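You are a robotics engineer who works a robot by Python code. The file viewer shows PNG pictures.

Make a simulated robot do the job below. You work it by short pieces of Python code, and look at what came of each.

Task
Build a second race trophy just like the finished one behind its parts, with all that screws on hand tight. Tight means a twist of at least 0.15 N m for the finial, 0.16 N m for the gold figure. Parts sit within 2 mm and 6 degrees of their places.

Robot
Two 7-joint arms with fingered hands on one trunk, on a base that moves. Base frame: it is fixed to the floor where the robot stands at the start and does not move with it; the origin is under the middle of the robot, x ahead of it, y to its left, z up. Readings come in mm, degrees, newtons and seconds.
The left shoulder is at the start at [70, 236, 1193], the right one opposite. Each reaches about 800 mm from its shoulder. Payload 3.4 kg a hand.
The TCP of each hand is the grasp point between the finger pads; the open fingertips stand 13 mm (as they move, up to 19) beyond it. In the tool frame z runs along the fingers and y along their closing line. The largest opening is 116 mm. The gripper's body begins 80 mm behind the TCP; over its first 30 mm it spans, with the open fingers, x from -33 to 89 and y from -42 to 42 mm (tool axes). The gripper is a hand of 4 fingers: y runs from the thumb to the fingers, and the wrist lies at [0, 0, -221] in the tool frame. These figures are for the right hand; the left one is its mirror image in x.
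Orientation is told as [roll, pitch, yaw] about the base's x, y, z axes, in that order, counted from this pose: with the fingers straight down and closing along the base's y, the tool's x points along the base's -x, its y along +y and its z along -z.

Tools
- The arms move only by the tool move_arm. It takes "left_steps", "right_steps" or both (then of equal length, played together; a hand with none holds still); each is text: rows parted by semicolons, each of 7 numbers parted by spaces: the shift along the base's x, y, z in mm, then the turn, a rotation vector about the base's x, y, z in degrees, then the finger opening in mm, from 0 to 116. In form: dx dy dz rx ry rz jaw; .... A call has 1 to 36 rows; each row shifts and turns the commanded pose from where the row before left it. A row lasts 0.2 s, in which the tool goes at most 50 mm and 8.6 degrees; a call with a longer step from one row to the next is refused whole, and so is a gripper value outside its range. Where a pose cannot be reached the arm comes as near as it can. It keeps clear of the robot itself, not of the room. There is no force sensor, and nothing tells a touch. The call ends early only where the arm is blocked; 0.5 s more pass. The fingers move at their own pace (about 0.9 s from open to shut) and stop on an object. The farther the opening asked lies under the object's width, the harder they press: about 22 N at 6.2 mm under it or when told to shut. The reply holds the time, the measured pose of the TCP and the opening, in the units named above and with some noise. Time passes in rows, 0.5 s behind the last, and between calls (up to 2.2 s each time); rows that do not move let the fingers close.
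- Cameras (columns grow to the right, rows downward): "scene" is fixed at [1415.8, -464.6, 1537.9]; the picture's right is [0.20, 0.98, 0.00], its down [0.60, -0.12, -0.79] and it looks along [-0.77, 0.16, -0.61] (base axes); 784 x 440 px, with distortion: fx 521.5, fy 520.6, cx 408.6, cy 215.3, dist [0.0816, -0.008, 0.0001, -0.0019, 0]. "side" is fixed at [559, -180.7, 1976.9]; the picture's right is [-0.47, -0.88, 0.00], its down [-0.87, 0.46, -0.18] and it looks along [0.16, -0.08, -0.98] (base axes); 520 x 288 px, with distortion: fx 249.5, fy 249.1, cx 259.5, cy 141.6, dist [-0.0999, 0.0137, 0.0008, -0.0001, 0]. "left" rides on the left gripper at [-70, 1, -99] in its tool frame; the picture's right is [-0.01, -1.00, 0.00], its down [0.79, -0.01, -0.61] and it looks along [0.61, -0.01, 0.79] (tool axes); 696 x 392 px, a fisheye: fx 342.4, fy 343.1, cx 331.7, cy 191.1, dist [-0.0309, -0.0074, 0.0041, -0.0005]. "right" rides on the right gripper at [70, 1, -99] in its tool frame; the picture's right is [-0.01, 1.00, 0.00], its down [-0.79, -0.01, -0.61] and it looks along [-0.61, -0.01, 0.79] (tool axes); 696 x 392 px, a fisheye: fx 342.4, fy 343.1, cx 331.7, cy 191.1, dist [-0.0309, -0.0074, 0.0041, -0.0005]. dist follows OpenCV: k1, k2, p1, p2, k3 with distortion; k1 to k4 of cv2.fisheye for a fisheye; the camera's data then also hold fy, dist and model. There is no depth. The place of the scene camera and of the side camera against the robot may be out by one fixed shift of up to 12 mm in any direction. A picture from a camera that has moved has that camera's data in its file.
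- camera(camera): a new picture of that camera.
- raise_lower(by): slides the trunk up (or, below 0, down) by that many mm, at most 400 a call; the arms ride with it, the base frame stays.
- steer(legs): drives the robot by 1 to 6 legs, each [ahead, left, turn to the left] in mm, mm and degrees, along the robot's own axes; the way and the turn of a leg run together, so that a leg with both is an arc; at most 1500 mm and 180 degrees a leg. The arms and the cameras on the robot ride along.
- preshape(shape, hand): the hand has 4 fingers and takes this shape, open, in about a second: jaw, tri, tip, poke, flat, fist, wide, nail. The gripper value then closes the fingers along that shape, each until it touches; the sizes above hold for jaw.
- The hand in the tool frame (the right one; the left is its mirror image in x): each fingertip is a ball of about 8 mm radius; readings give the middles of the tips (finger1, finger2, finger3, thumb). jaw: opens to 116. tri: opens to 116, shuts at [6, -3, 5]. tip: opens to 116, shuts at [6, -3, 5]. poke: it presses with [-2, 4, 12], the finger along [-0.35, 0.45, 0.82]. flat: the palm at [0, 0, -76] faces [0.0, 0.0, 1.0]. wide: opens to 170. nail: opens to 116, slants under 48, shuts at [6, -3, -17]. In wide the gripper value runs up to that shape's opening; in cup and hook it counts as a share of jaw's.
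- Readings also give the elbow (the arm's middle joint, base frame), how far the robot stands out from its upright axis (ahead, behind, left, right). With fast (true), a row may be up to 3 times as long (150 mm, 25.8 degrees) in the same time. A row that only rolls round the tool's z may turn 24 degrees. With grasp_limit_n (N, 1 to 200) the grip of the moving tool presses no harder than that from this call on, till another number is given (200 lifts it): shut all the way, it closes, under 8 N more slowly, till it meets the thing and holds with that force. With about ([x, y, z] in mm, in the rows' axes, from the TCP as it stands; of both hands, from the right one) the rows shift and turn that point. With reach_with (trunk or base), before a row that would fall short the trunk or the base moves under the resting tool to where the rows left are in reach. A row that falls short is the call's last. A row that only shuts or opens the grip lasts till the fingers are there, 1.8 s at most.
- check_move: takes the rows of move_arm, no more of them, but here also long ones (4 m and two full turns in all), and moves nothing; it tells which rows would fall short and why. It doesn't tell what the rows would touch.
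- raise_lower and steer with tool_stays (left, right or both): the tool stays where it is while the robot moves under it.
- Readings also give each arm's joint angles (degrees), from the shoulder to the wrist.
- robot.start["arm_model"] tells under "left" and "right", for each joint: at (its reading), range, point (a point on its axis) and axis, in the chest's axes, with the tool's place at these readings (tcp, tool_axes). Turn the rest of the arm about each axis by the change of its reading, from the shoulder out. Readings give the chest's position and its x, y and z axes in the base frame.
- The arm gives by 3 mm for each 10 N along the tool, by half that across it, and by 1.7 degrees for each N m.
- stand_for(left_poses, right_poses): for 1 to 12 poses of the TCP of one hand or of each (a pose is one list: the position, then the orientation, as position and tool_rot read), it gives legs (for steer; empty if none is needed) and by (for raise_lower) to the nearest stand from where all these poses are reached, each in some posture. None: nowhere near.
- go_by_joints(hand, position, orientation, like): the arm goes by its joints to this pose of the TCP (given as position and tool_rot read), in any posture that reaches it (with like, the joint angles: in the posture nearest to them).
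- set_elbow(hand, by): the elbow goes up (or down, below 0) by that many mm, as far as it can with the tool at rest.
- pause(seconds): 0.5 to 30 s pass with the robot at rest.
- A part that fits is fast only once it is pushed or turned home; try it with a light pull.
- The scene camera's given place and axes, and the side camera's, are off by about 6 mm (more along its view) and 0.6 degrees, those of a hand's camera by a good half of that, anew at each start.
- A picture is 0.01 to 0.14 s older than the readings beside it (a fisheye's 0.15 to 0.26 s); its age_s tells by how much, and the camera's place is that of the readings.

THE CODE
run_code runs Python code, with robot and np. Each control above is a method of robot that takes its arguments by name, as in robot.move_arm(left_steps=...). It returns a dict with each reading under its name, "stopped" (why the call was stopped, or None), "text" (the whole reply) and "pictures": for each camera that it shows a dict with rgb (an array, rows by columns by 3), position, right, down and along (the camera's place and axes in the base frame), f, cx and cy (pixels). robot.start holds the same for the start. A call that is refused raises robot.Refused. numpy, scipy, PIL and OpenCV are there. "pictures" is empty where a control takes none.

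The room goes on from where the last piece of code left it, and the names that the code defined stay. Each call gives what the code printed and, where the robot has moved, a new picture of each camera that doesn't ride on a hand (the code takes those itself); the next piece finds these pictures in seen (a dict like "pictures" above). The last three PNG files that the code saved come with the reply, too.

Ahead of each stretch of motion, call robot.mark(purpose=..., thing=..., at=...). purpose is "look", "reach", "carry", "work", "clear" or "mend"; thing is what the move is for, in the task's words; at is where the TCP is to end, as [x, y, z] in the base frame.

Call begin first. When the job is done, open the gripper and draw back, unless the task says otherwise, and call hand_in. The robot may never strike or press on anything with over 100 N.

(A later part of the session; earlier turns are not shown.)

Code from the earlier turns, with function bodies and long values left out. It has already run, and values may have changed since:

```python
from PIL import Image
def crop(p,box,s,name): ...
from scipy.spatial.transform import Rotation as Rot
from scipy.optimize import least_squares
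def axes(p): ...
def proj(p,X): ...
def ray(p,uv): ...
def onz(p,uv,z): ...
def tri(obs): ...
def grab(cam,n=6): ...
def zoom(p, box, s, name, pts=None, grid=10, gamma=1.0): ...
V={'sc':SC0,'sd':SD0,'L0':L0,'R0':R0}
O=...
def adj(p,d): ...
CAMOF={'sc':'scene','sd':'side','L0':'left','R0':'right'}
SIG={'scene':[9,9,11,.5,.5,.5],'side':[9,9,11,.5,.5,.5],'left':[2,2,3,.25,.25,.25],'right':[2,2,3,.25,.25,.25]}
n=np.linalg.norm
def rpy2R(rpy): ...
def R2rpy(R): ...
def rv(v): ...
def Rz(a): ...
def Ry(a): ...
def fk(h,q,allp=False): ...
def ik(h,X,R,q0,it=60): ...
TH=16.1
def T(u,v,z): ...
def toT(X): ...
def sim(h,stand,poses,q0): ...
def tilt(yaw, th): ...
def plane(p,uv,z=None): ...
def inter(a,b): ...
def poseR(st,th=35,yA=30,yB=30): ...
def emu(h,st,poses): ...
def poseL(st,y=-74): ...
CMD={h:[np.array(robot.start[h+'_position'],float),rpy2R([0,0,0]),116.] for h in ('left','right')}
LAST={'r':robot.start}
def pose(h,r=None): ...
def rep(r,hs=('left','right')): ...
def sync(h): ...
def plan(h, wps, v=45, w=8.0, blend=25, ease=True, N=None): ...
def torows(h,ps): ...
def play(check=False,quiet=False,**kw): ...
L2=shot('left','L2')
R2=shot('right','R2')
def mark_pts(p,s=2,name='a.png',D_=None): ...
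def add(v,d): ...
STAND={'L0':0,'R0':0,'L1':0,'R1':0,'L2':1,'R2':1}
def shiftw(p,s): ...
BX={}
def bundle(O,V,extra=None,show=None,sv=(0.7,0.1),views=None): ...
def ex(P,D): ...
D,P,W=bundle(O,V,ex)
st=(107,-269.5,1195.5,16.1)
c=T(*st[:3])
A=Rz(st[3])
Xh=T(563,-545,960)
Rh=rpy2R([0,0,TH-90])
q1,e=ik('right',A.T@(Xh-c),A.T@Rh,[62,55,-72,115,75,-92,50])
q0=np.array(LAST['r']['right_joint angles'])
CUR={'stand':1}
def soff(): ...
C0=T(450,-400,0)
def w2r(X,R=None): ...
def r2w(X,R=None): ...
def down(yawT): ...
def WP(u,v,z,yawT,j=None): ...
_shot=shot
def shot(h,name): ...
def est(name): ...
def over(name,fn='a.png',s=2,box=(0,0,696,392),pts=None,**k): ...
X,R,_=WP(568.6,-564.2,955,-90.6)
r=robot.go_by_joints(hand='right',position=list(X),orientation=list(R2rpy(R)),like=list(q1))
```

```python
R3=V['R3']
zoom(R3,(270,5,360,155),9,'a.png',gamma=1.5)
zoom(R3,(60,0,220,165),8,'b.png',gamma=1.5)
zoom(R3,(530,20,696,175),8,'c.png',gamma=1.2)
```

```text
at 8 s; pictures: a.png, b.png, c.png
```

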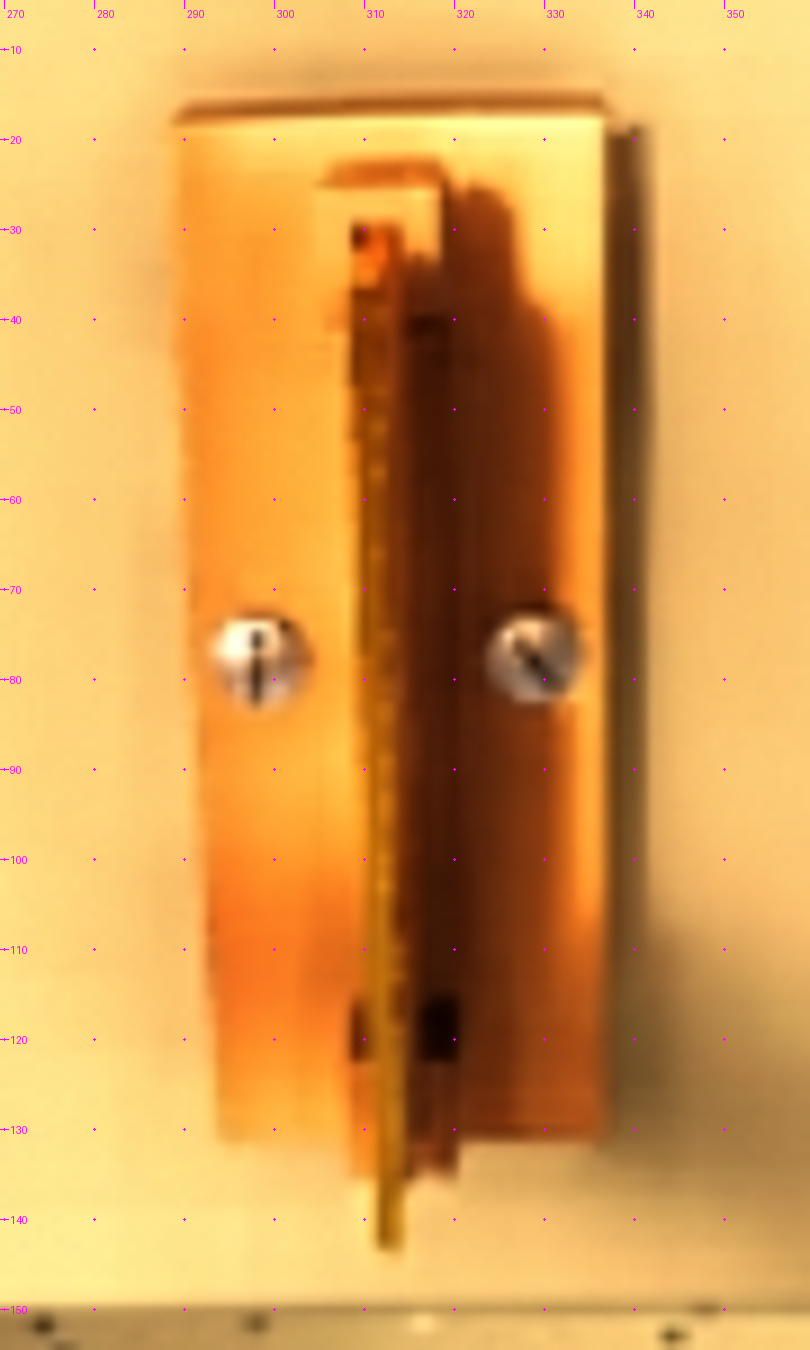

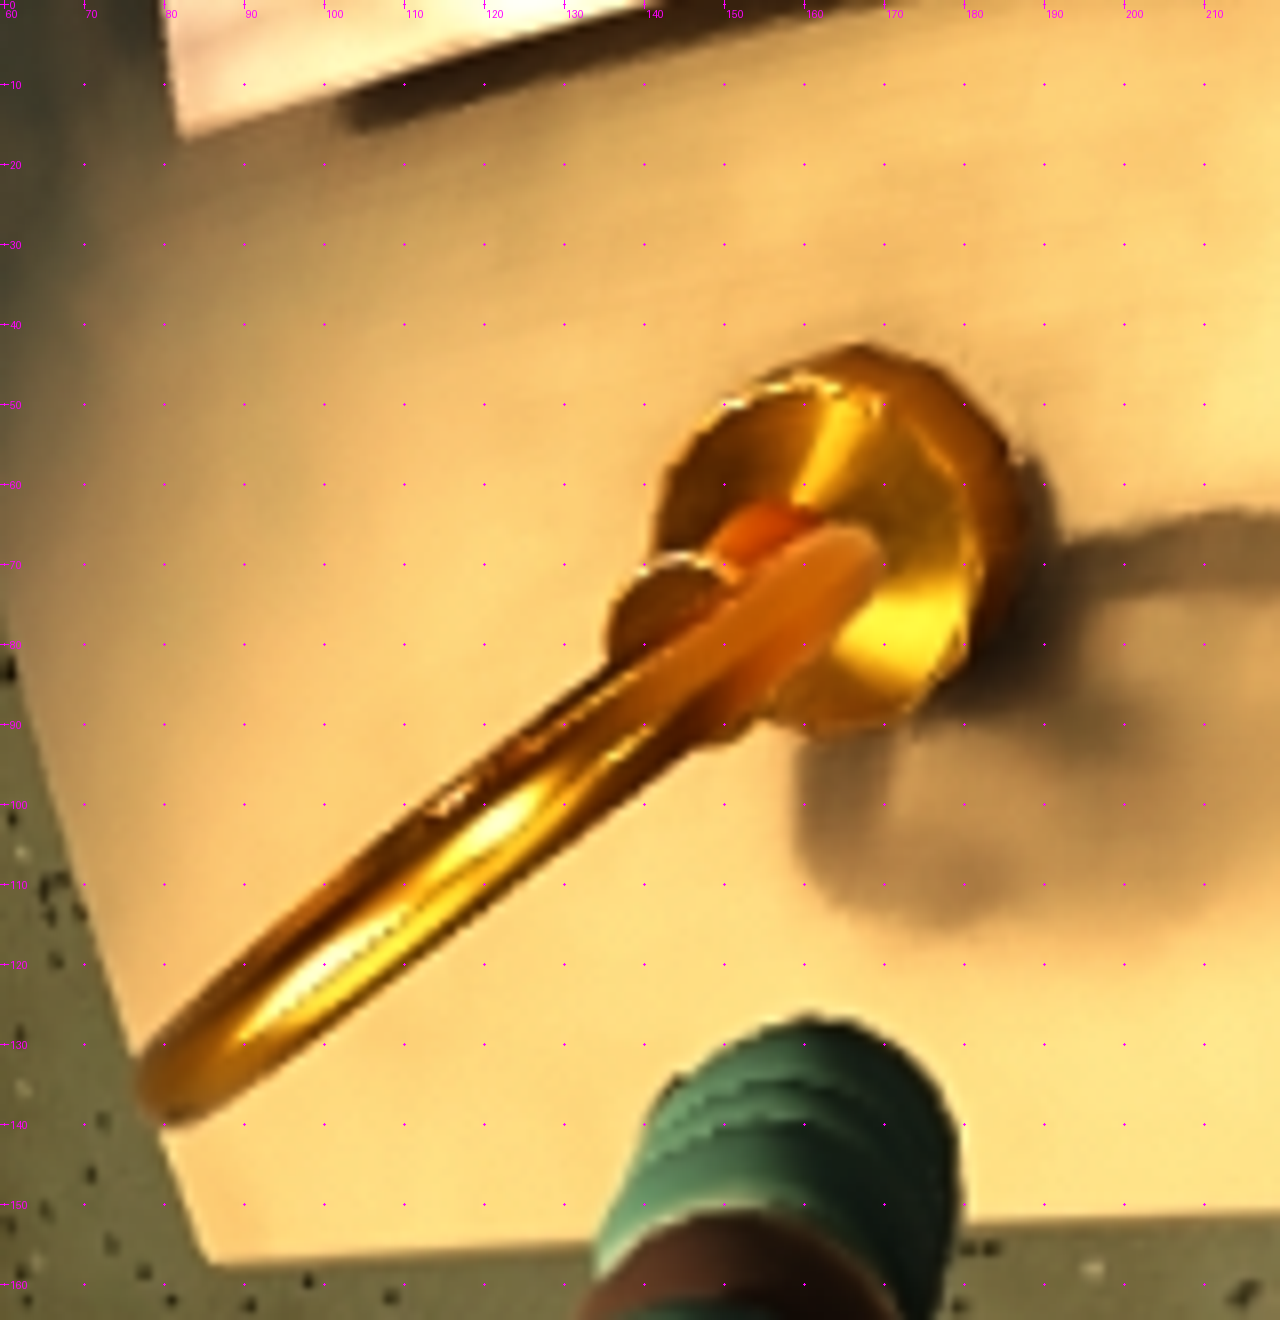

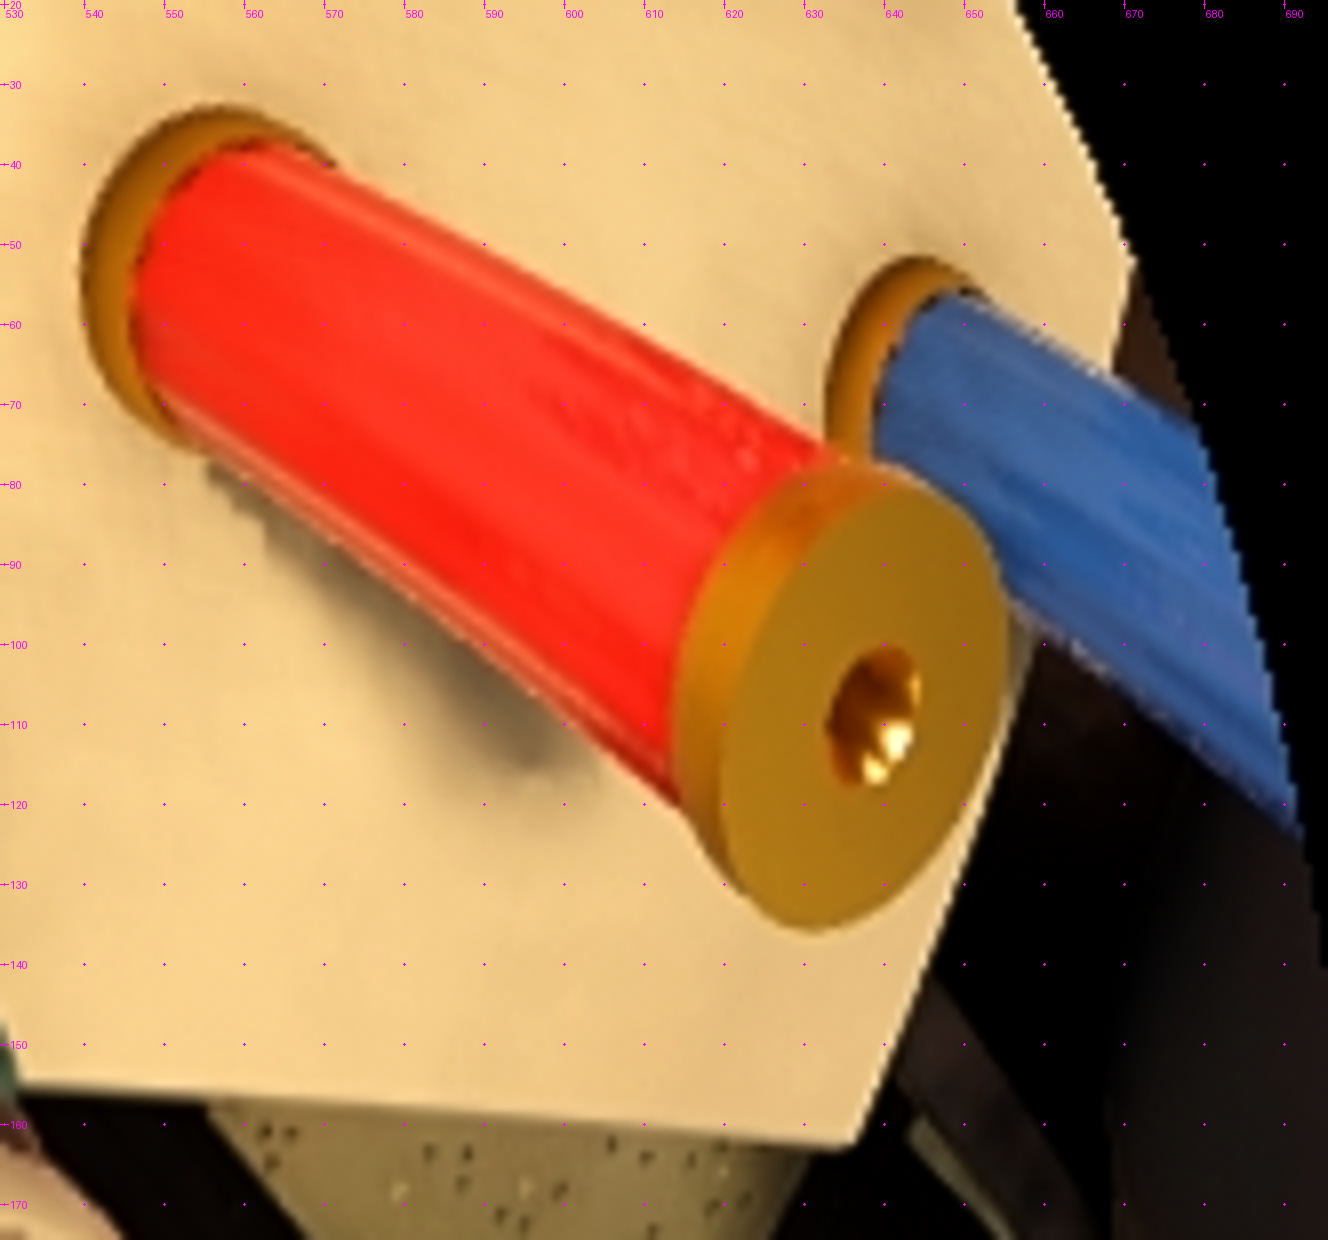

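```python
add('R3',{'B1':(81.8,17),'tab1':(85.3,157.6),'tab2':(636.3,163.3),'red':(638.6,109),'pl1':(312.8,143.2),'pl2':(310.6,36.6),'scr':(298.3,77.8),'hub':(127.5,99.5)})
def pnp(name,obs,prior=(6,0.6),PP=None):
    PP=PP or P; p0=est(name); ks=[k for k in obs if k in PP]
    f=lambda d:np.r_[((proj(adj(p0,d),[PP[k] for k in ks])-np.array([obs[k] for k in ks]))/0.5).ravel(),d/np.repeat(prior,3)]
    s=least_squares(f,np.zeros(6),loss='soft_l1',f_scale=2); q=adj(p0,s.x)
    print(name,'dpos T',toT(q['position']-p0['position']),'drot T',toT(axes(p0).T@s.x[3:]),{k:(proj(q,PP[k])[0]-obs[k]).round(1).tolist() for k in ks})
    return q
q=pnp('R3',{k:O[k]['R3'] for k in O if 'R3' in O[k]})
# nominal tool-frame camera
def toolcam(h,d=None):
    s=1 if h=='right' else -1
    p=dict(V['R0']); p['position']=np.array([70.*s,1,-99])
    p['right']=np.array([-0.009,1.*s,0.001*s]);p['down']=np.array([-0.795*s,-0.0065,-0.6066]);p['along']=np.array([-0.6066*s,-0.0068,0.795])
    return adj(p,D[h] if d is None else d)
def sph(p,c,r,N=40):
    a=c-p['position']; L=n(a); a=a/L; e1=np.cross(a,[0,0,1.]);e1/=n(e1);e2=np.cross(a,e1); t=np.linspace(0,2*np.pi,N,endpoint=False)
    return c-a*r*r/L+r*np.sqrt(1-r*r/L/L)*(np.outer(np.cos(t),e1)+np.outer(np.sin(t),e2))
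tc=toolcam('right',np.zeros(6)); tips=[[19,66,5],[-19,66,5],[-19,-66,5],[19,-66,5]]
pts=np.vstack([proj(tc,sph(tc,np.array(t,float),8)) for t in tips])
a=zoom(R3,(120,115,220,240),6,None,pts=pts);b=zoom(R3,(445,115,545,240),6,None,pts=pts)
def hcat(ims,name):
    o=Image.new('RGB',(sum(i.width for i in ims),max(i.height for i in ims)));x=0
    for i in ims:o.paste(i,(x,0));x+=i.width
    o.save(name)
hcat([a,b],'a.png')
SC=grab('scene',4); X,R=pose('right'); Xw,Rw=r2w(X,R)
pts=np.vstack([proj(W['sc'],sph(W['sc'],Xw+Rw@np.array(t),8,12)) for t in tips])
zoom(SC,(330,190,420,280),10,'b.png',pts=pts)
```

```text
R3 dpos T [11.46  3.92 -2.4 ] drot T [-0.06  0.16  0.48] {'B1': [0.2, 0.5], 'red': [-1.2, -0.3], 'tab1': [0.1, -1.0], 'tab2': [0.4, 0.3], 'hub': [-6.5, 0.4], 'pl1': [1.0, 0.4], 'pl2': [1.2, -0.4], 'scr': [-0.4, -0.2]}
at 8 s; pictures: a.png, b.png
```

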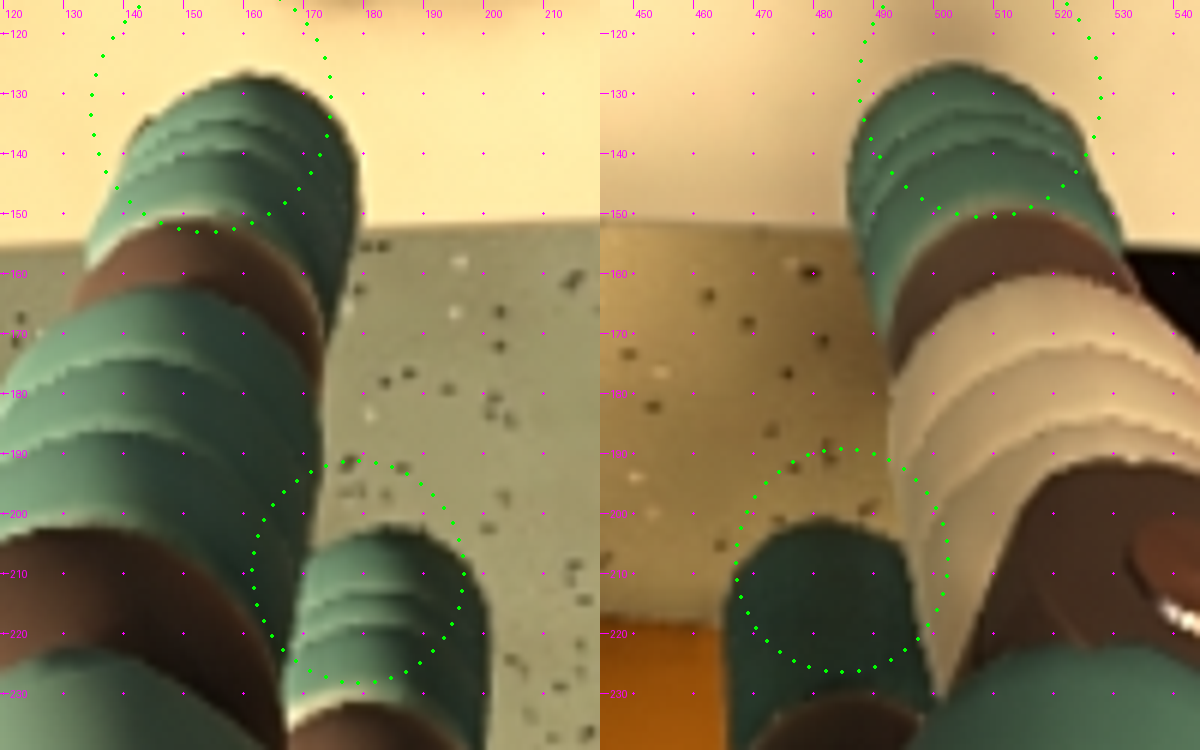

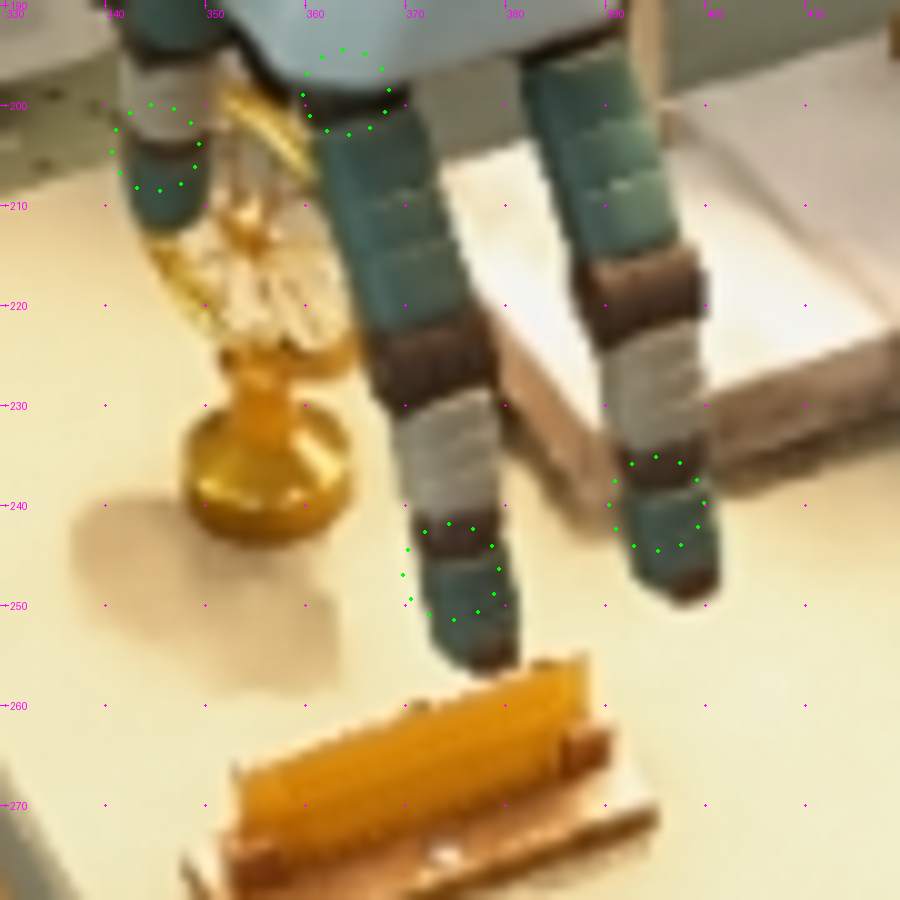

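```python
from scipy.ndimage import map_coordinates, gaussian_filter
def samp(img,pts): return np.stack([map_coordinates(img[...,c],[pts[...,1],pts[...,0]],order=1,mode='nearest') for c in range(img.shape[2])],-1)
def edge(img,p,nrm,rg=3,sign=None):
    s=np.arange(-rg,rg+.01,.25); v=samp(img,p+np.outer(s,nrm)); g=(v[4:]-v[:-4]); s=s[2:-2]
    m=n(g,axis=1) if sign is None else np.maximum(g@sign,0)
    i=m.argmax(); lo=i;hi=i
    while lo>0 and m[lo-1]>0.5*m[i]: lo-=1
    while hi<len(m)-1 and m[hi+1]>0.5*m[i]: hi+=1
    w=m[lo:hi+1]-0.5*m[i]+1e-9
    return p+nrm*(s[lo:hi+1]@w/w.sum()),m[i]
def tip_edges(name,d,tips,arc=55,rg=5):
    h=CAMOF[name]; tc=toolcam(h,d); img=V[name]['rgb'].astype(float); out=[]
    for t in tips:
        t=np.array(t,float); c=proj(tc,t)[0]; dr=c-proj(tc,t+[0,0,-10])[0]; dr/=n(dr)
        for q in proj(tc,sph(tc,t,8,72)):
            nr=(q-c)/n(q-c)
            if nr@dr>np.cos(np.radians(arc)):
                e,m=edge(img,q,nr,rg,np.array([1,0.2,0.]))
                if m>12: out.append((t,e))
    return out
def fit_mount(h,sets,d0):
    d=np.array(d0,float)
    for it,rg in enumerate((6,4,3)):
        E=sum([tip_edges(nm,d,tp,rg=rg) for nm,tp in sets],[])
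        def f(x):
            tc=toolcam(h,x[:6]); r=[]
            for t,e in E:
                a=t-tc['position']; v=ray(tc,e); r.append((n(np.cross(a,v))-8)/0.5)
            return np.r_[r,x[:3]/4,x[3:6]/0.3]
        s=least_squares(f,d,loss='soft_l1'); d=s.x
    print(h,d,'cam in tool',toolcam(h,d)['position'],'rms mm',0.5*np.std(s.fun[:-6]),len(E))
    return d
t116=[[19,66,5],[-19,66,5],[-19,-66,5],[19,-66,5]]; t90=[[19,53,4.8],[-19,53,4.8],[-19,-53,4.8],[19,-53,4.8]]
MR=fit_mount('right',[('R3',t116),('R2',t116),('R0',t116)],[0,-5.5,-1,0,0,0])
ML=fit_mount('left',[('L0',t116),('L1',t90),('L2',t90)],[0,0,0,0,0,0])
for nm,h,d,tp,fn in (('R3','right',MR,t116,'a.png'),('L2','left',ML,t90,'b.png'),('L0','left',ML,t116,'c.png')):
    tc=toolcam(h,d); pts=np.vstack([proj(tc,sph(tc,np.array(t,float),8)) for t in tp])
    hcat([zoom(V[nm],(120,100,230,240),6,None,pts=pts),zoom(V[nm],(425,100,535,240),6,None,pts=pts)],fn)
```

```text
right [-0.53 -7.59 -4.22 -1.02 -0.05 -0.13] cam in tool [ 78.6    0.55 -97.75] rms mm 0.14979320585792563 261
left [ 1.36 -4.23 -2.63 -1.83  0.24  0.63] cam in tool [-74.97  -0.32 -98.53] rms mm 0.25861492351046245 238
at 8 s; pictures: a.png, b.png, c.png
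```

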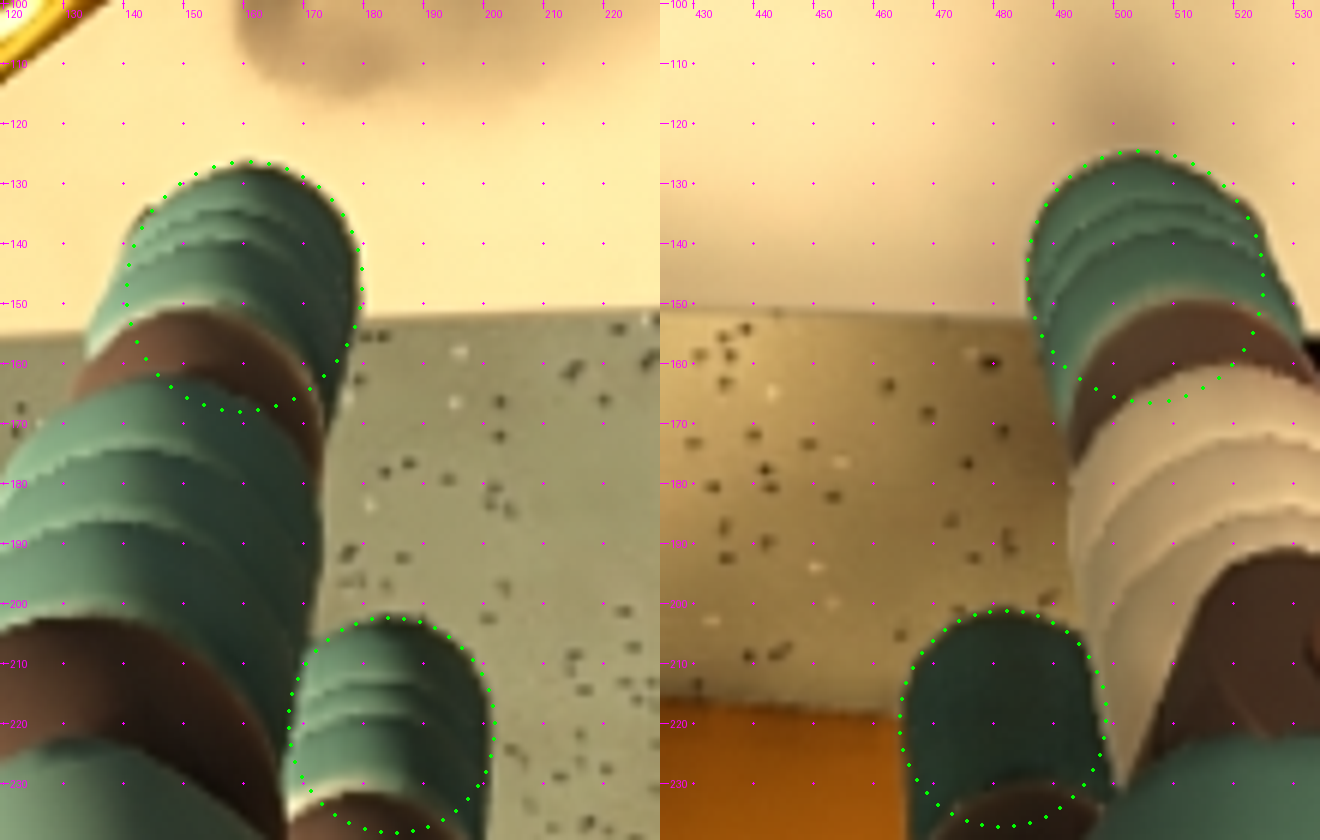

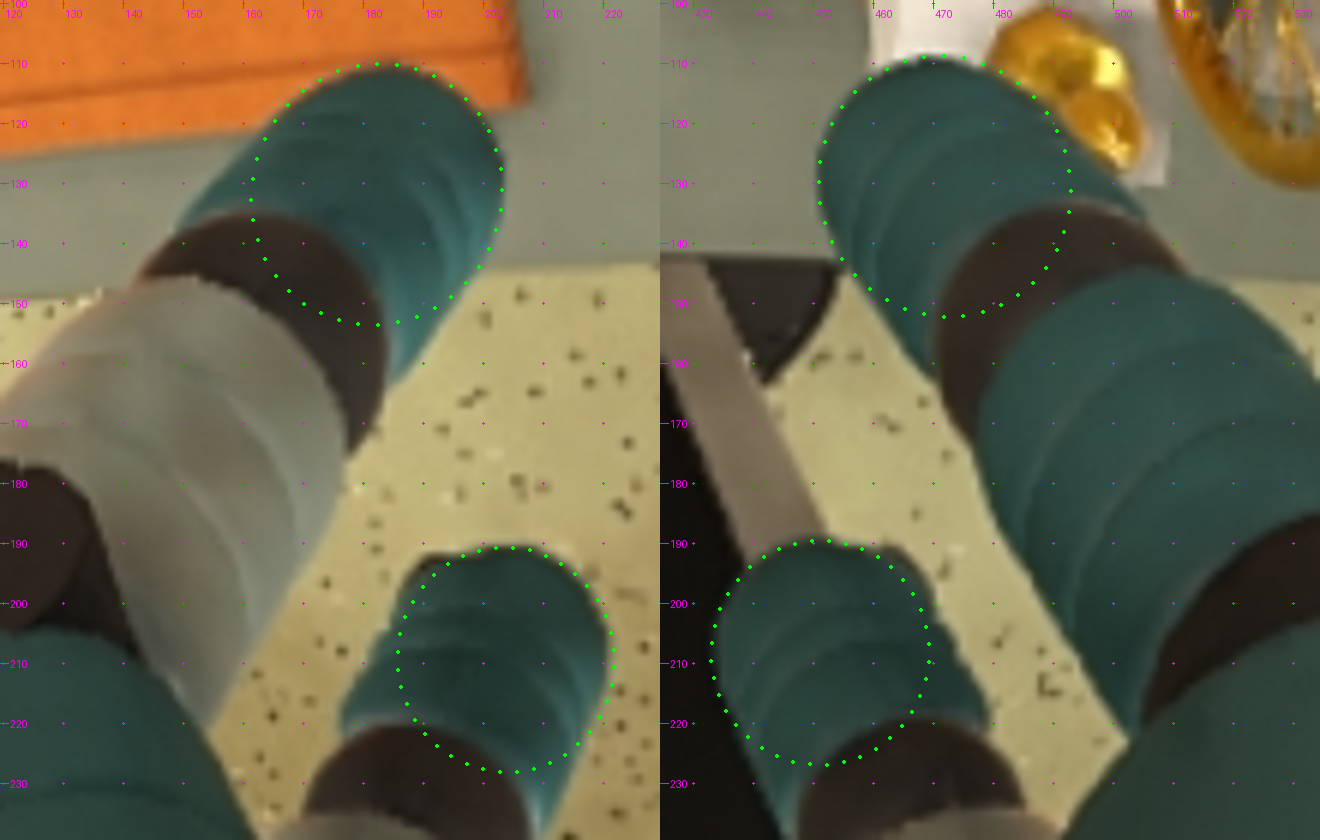

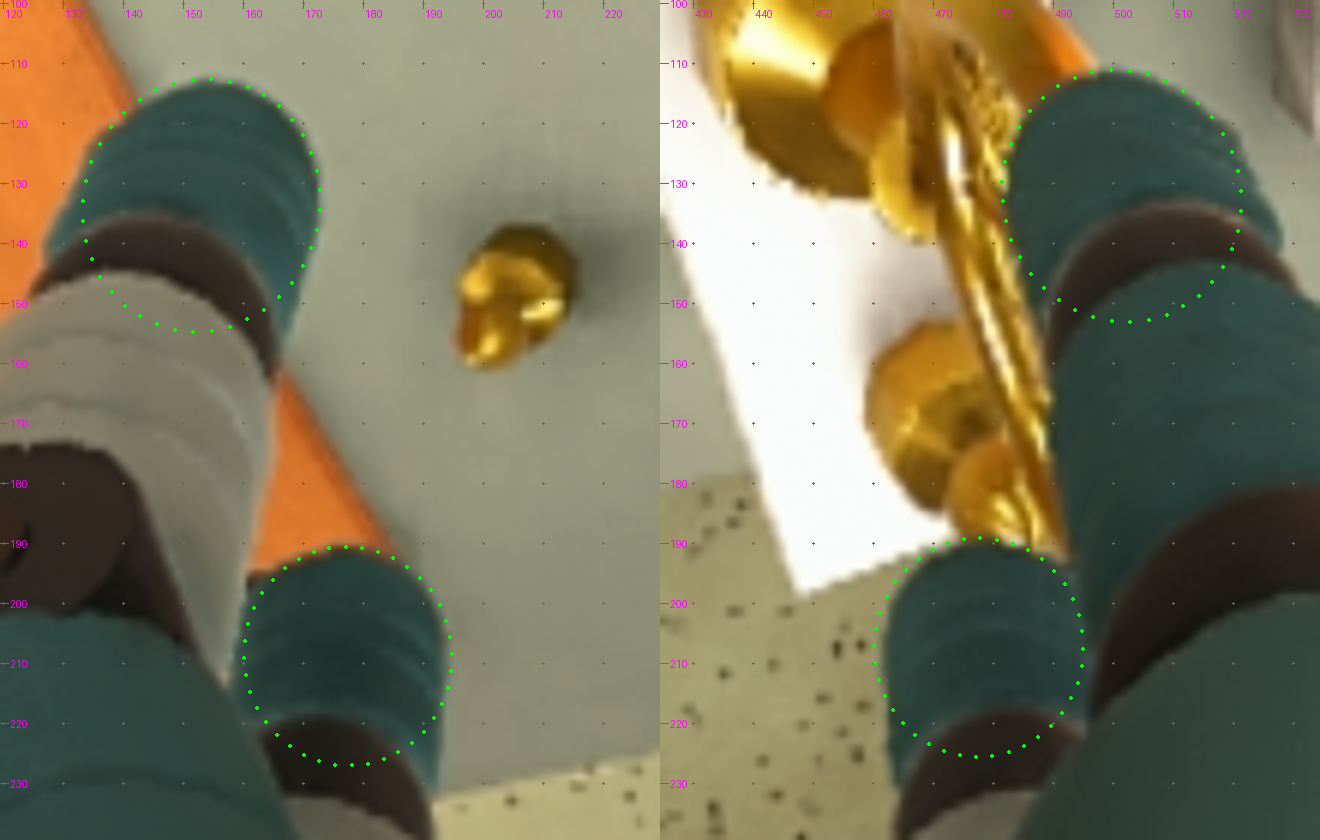

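```python
def fit_mount(h,sets,d0,rot):
    d=np.array(d0,float)
    E=sum([tip_edges(nm,d,tp,arc=75,rg=3) for nm,tp in sets],[])
    def f(x):
        tc=toolcam(h,np.r_[x[:3],rot[0],rot[1],x[4]]); r=[]
        for t,e in E:
            a=t-tc['position']; v=ray(tc,e); r.append((n(np.cross(a,v))-x[3])/0.2)
        return np.r_[r,(x[4]-rot[2])/0.05]
    s=least_squares(f,np.r_[d[:3],8,rot[2]],loss='soft_l1'); d=np.r_[s.x[:3],rot[:2],s.x[4]]
    print(h,d,'r',s.x[3],'cam in tool',toolcam(h,d)['position'],'rms mm',0.2*np.std(s.fun[:-1]),len(E))
    return d
MR2=fit_mount('right',[('R3',t116),('R2',t116),('R0',t116)],MR,[0,0,-0.2])
ML2=fit_mount('left',[('L0',t116),('L1',t90),('L2',t90)],ML,[0,0,0.3])
del O['hub']['R3']
MOUNT={'right':MR2,'left':ML2}
def ex2(P,D): return np.r_[ex(P,D),(D['right'][:3]-MR2[:3])/0.5,(D['left'][:3]-ML2[:3])/0.5]
SIG['left']=[4,4,5,.3,.3,.3];SIG['right']=[4,4,5,.3,.3,.3]
D,P,W=bundle(O,V,ex2,sv=(2.5,0.25))
```

```text
right [-0.65 -4.95 -4.67  0.    0.   -0.15] r 7.727628288335988 cam in tool [ 76.77   0.41 -99.71] rms mm 0.27957490205047714 346
left [ 1.93  0.42 -3.1   0.    0.    0.62] r 7.574215689333891 cam in tool [ -71.56   -0.91 -101.72] rms mm 0.47737838222014006 322
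('c', 'scene') [ 1.9   7.96  4.82 -0.33  0.2   0.07]
('c', 'side') [ 2.29 -1.08  4.28 -0.08 -0.12 -0.19]
('c', 'left') [ 1.9   0.53 -3.05 -0.03 -0.07  0.33]
('c', 'right') [-0.41 -4.89 -4.61 -0.04 -0.02 -0.18]
('v', 'L0') [ 0.69  0.33  0.31 -0.01  0.11  0.06]
('v', 'R0') [ 0.03  2.03 -0.12  0.04 -0.06 -0.14]
('v', 'L2') [-0.67  2.79  0.25 -0.01 -0.16  0.15]
('v', 'R2') [ 1.97 -2.19 -1.78 -0.04 -0.06  0.25]
('v', 'R3') [ 5.77  0.01  2.58 -0.02  0.1  -0.24]
('s', 1) [-1.78  1.13 -0.24]
B1 [ 395.12 -492.51  842.41] {'R2': [0.3, 0.6]}
B2 [ 395.77 -319.74  842.71] {}
B3 [ 491.45 -319.77  842.7 ] {}
B4 [ 490.28 -492.25  842.29] {'L2': [0.4, 1.0]}
rAf [ 455.34 -351.22  842.72] {'L0': [-0.5, 0.5]}
rBf [ 454.78 -462.01  842.97] {'R0': [0.3, -0.7]}
rAt [ 455.25 -351.16  967.87] {}
rBt [ 454.63 -461.94  968.22] {'L2': [-0.2, -0.6]}
hF [510.39 -46.78 832.81] {}
hN [400.28 -39.95 832.79] {}
T1 [536.6  -22.42 832.54] {'sc': [0.1, -1.0], 'R0': [-0.8, 1.2]}
T2 [533.81 -74.9  832.72] {}
T3 [376.44 -12.43 832.95] {'L0': [-0.7, -0.2], 'R2': [0.2, -0.6]}
T4 [373.71 -64.4  832.83] {}
red [ 756.04 -532.78  919.14] {'R2': [-0.1, 0.7]}
blue [ 877.43 -521.02  918.95] {}
tab1 [ 330.54 -626.98  819.05] {'R0': [-0.5, 0.6]}
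tab2 [ 925.7  -629.71  819.12] {}
hub [ 452.06 -548.71  888.23] {}
f1b [ 561.38 -397.5   843.96] {}
f2b [459.    69.44 843.63] {'sd': [-0.4, 0.8]}
clA [ 409.45 -372.16  849.41] {}
clB [ 409.13 -441.02  849.21] {}
pl1 [ 563.96 -601.36  856.35] {}
pl2 [ 564.76 -529.95  856.47] {'R2': [-0.2, -0.8]}
scr [ 553.21 -565.4   826.68] {}
mhub [ 501.66 -185.89 1027.87] {}
M1 [ 426.9  -259.83  842.48] {'sc': [-0.7, -0.1]}
M2 [ 595.56 -228.27  842.62] {}
Mt1 [ 427.45 -225.57  957.54] {}
Mt2 [ 583.2  -198.37  957.58] {'R2': [-0.6, -0.2]}
stud [455.37 -43.79 841.58] {}
at 8 s; pictures: none, as the robot has not moved
```

```python
def true_tool(h,q):
    tc=toolcam(h,MOUNT[h]); R=axes(q).T@axes(tc); return q['position']-R@tc['position'],R
COR={}
def setcorr(h,q,tilt=True):
    X,R=true_tool(h,q); COR[h]=(CMD[h][0]-X,CMD[h][1]@R.T)
    print('true TCP',toT(X),'rot(T)',R2rpy(Rz(-TH)@R),'cmd-true',toT(COR[h][0]),toT(np.degrees(Rot.from_matrix(COR[h][1]).as_rotvec())))
    return X,R
def WP(h,u,v,z,yawT,j=None,R=None):
    dX,dR=COR[h]; return (T(u,v,z)+dX,dR@(down(yawT) if R is None else R),j)
setcorr('right',W['R3'])
pm=toT((P['pl1']+P['pl2'])/2); print(pm)
ps=plan('right',[WP('right',pm[0],pm[1],900,-90.6,30),WP('right',pm[0],pm[1],853.5,-90.6,22)],v=22)
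robot.mark(purpose='reach',thing='name plate',at=list(ps[-1][0]))
r=play(right=ps)
shot('right','R4'); 
def guess(name,h=None):
    # camera pose from the command and the last correction
    h=CAMOF[name]; dX,dR=COR[h]; X=CMD[h][0]-dX; R=dR.T@CMD[h][1]; return camat(h,X,R)
def camat(h,X,R):
    tc=toolcam(h,MOUNT[h]); p=dict(tc); p['position']=X+R@tc['position']; p['right'],p['down'],p['along']=axes(tc)@R.T; return p
G={}; G['R4']=guess('R4')
def est(name): return G[name] if name in G else W[name]
over('R4')
```

```text
true TCP [ 577.53 -567.34  953.33] rot(T) [ -0.22  -0.08 -89.96] cmd-true [-3.38  1.01  1.67] [ 0.08 -0.22 -0.17]
[ 564.36 -565.65  856.41]
t 9.4 stopped None
right T [ 558.94 -564.65  856.6 ] rot [0.2, 0.1, -74.8] open 25.4 q [60.2, 62.1, -74.0, 102.2, 74.3, -82.3, 40.0] | meas-cmd [-2.05 -0.    1.43] [ 0.02  0.02 -0.13]
R4 cam in tool [ 70.98   0.62 -99.77] axes [[-0.0082, 1.0, 0.0005], [-0.7941, -0.0063, -0.6077], [-0.6077, -0.0054, 0.7941]]
at 9 s; pictures: scene, side, a.png
```

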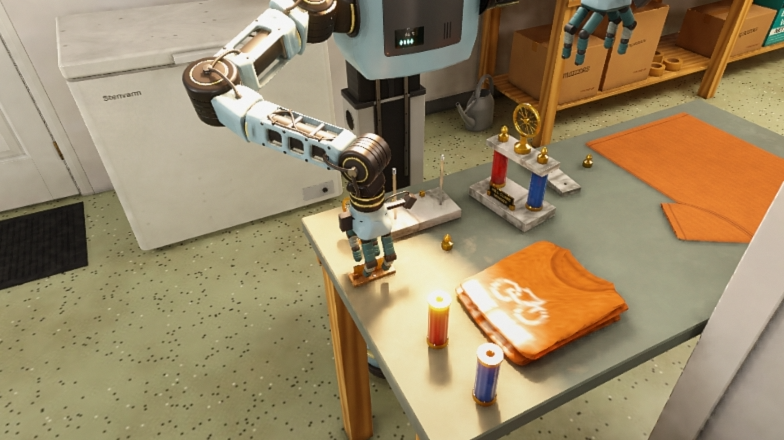

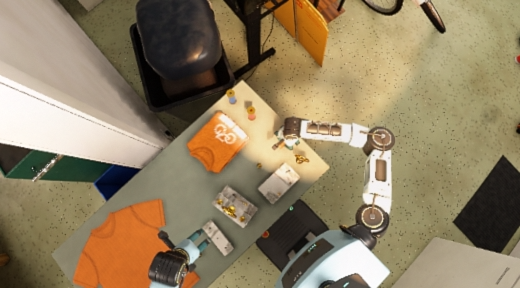

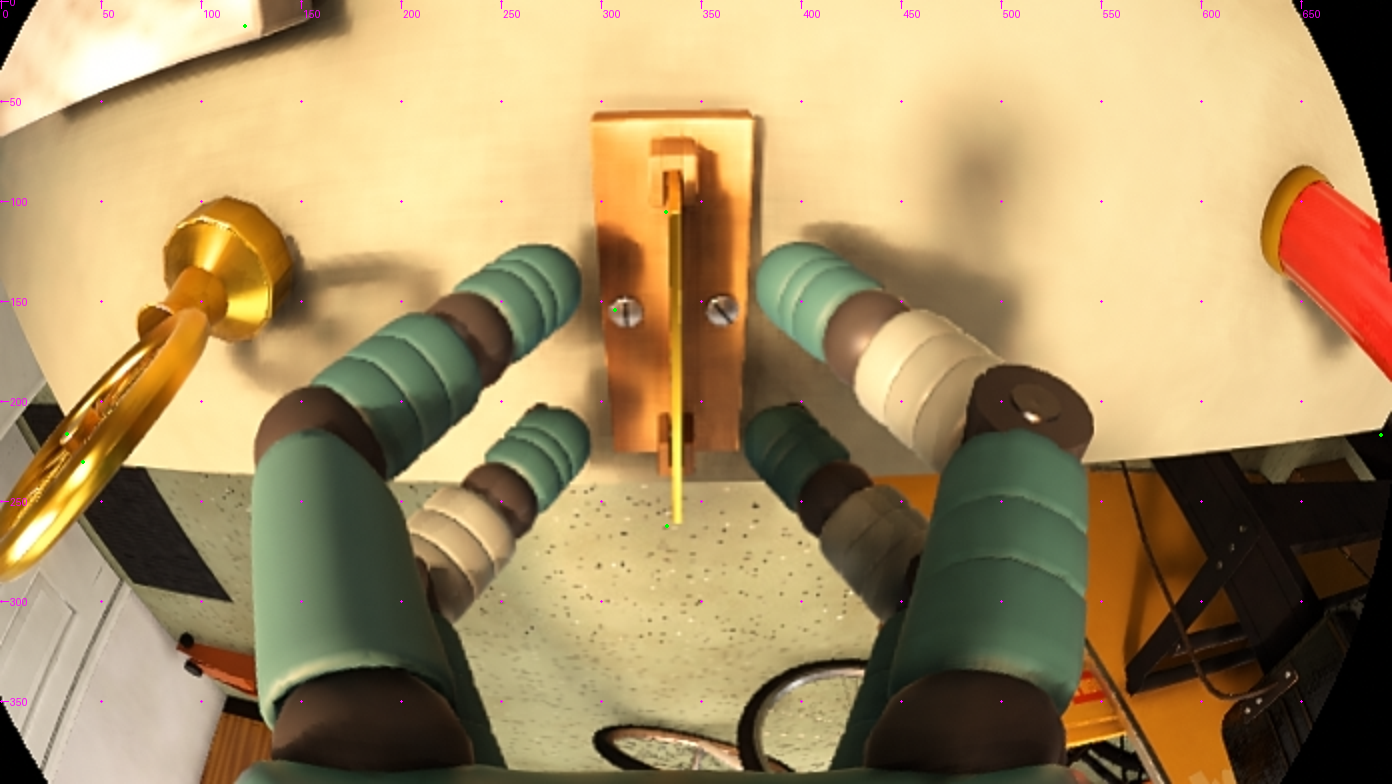

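```python
R4=V['R4']; print(R4['age_s'])
zoom(R4,(280,50,390,165),10,'a.png',gamma=1.3); zoom(R4,(280,160,390,275),10,'b.png',gamma=1.3)
```

```text
0.208
at 9 s; pictures: a.png, b.png
```

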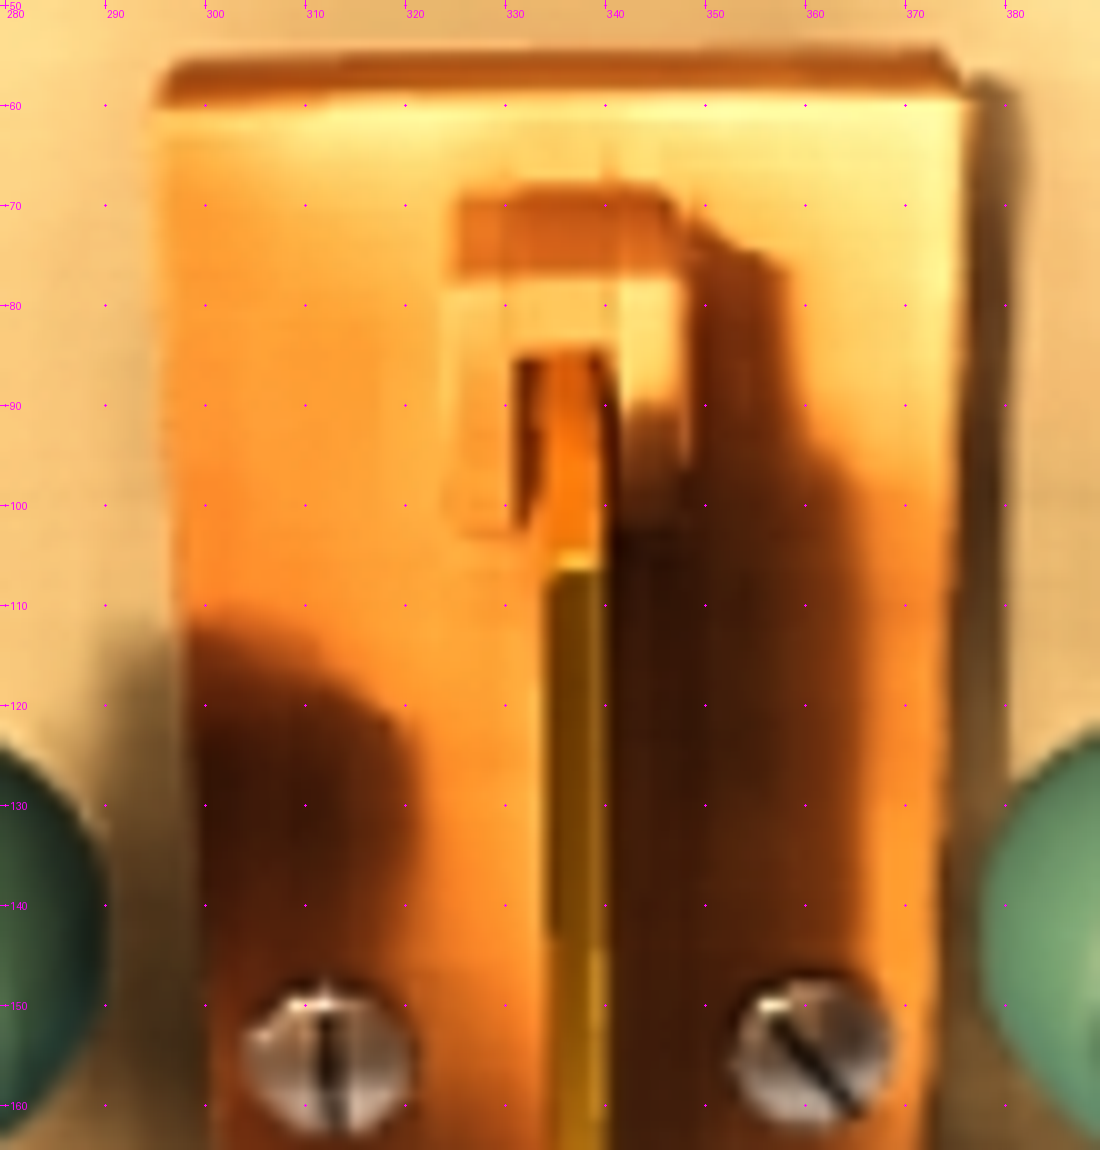

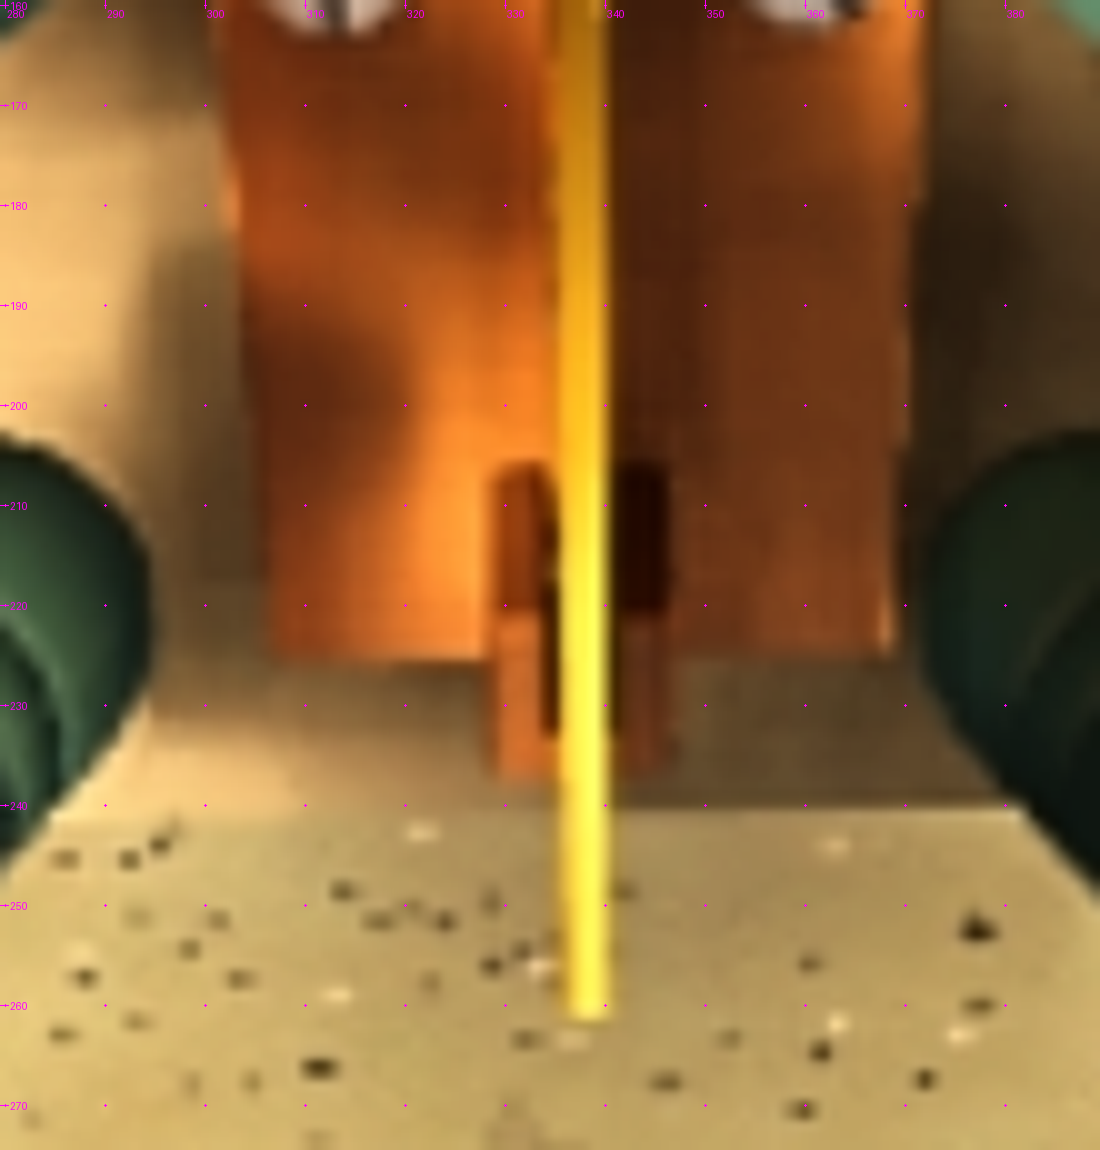

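```python
add('R4',{'pl2':(337,106.3),'pl1':(338.2,261.5),'scr':(312.2,155.3)})
add('R4',{'scr2':(360.8,154.3),'h1':(295,60.3),'h2':(376.3,59.2),'h3':(369,225.3),'h4':(306.7,225.6)})
add('R3',{'scr2':(328.8,77.3),'h1':(288.7,18.5),'h2':(337,17.3),'h3':(336.7,131.3),'h4':(293.7,131.3)})
def rel(h,du=0,dv=0,dz=0,dyaw=0,j=None,rot=None):
    return (CMD[h][0]+T(du,dv,dz),(Rz(dyaw) if rot is None else rv(T(*rot)))@CMD[h][1],j)
robot.mark(purpose='reach',thing='name plate',at=list(rel('right',1.5)[0]))
X,R,_=rel('right',1.5,0,0,0.8)
r=play(right=[(X,R,10),(X,R,0)])
print(r['right_fingertips'])
shot('right','R5')
zoom(V['R5'],(200,40,470,290),5,'a.png',gamma=1.3)
```

```text
t 11.0 stopped None
right T [ 562.34 -564.38  855.3 ] rot [0.0, 0.1, -74.1] open 0.1 q [60.3, 61.8, -74.0, 101.6, 74.4, -82.3, 39.0] | meas-cmd [-0.14  0.26  0.13] [-0.04  0.22 -0.23]
[[18.9, 5.7, 3.9], [-18.9, 6.5, 4.3], [-18.5, -6.2, 3.9], [19.1, -4.9, 3.3]]
R5 cam in tool [ 71.44   0.23 -98.58] axes [[-0.0088, 1.0, -0.0009], [-0.7957, -0.0076, -0.6056], [-0.6056, -0.0046, 0.7958]]
at 11 s; pictures: scene, side, a.png
```

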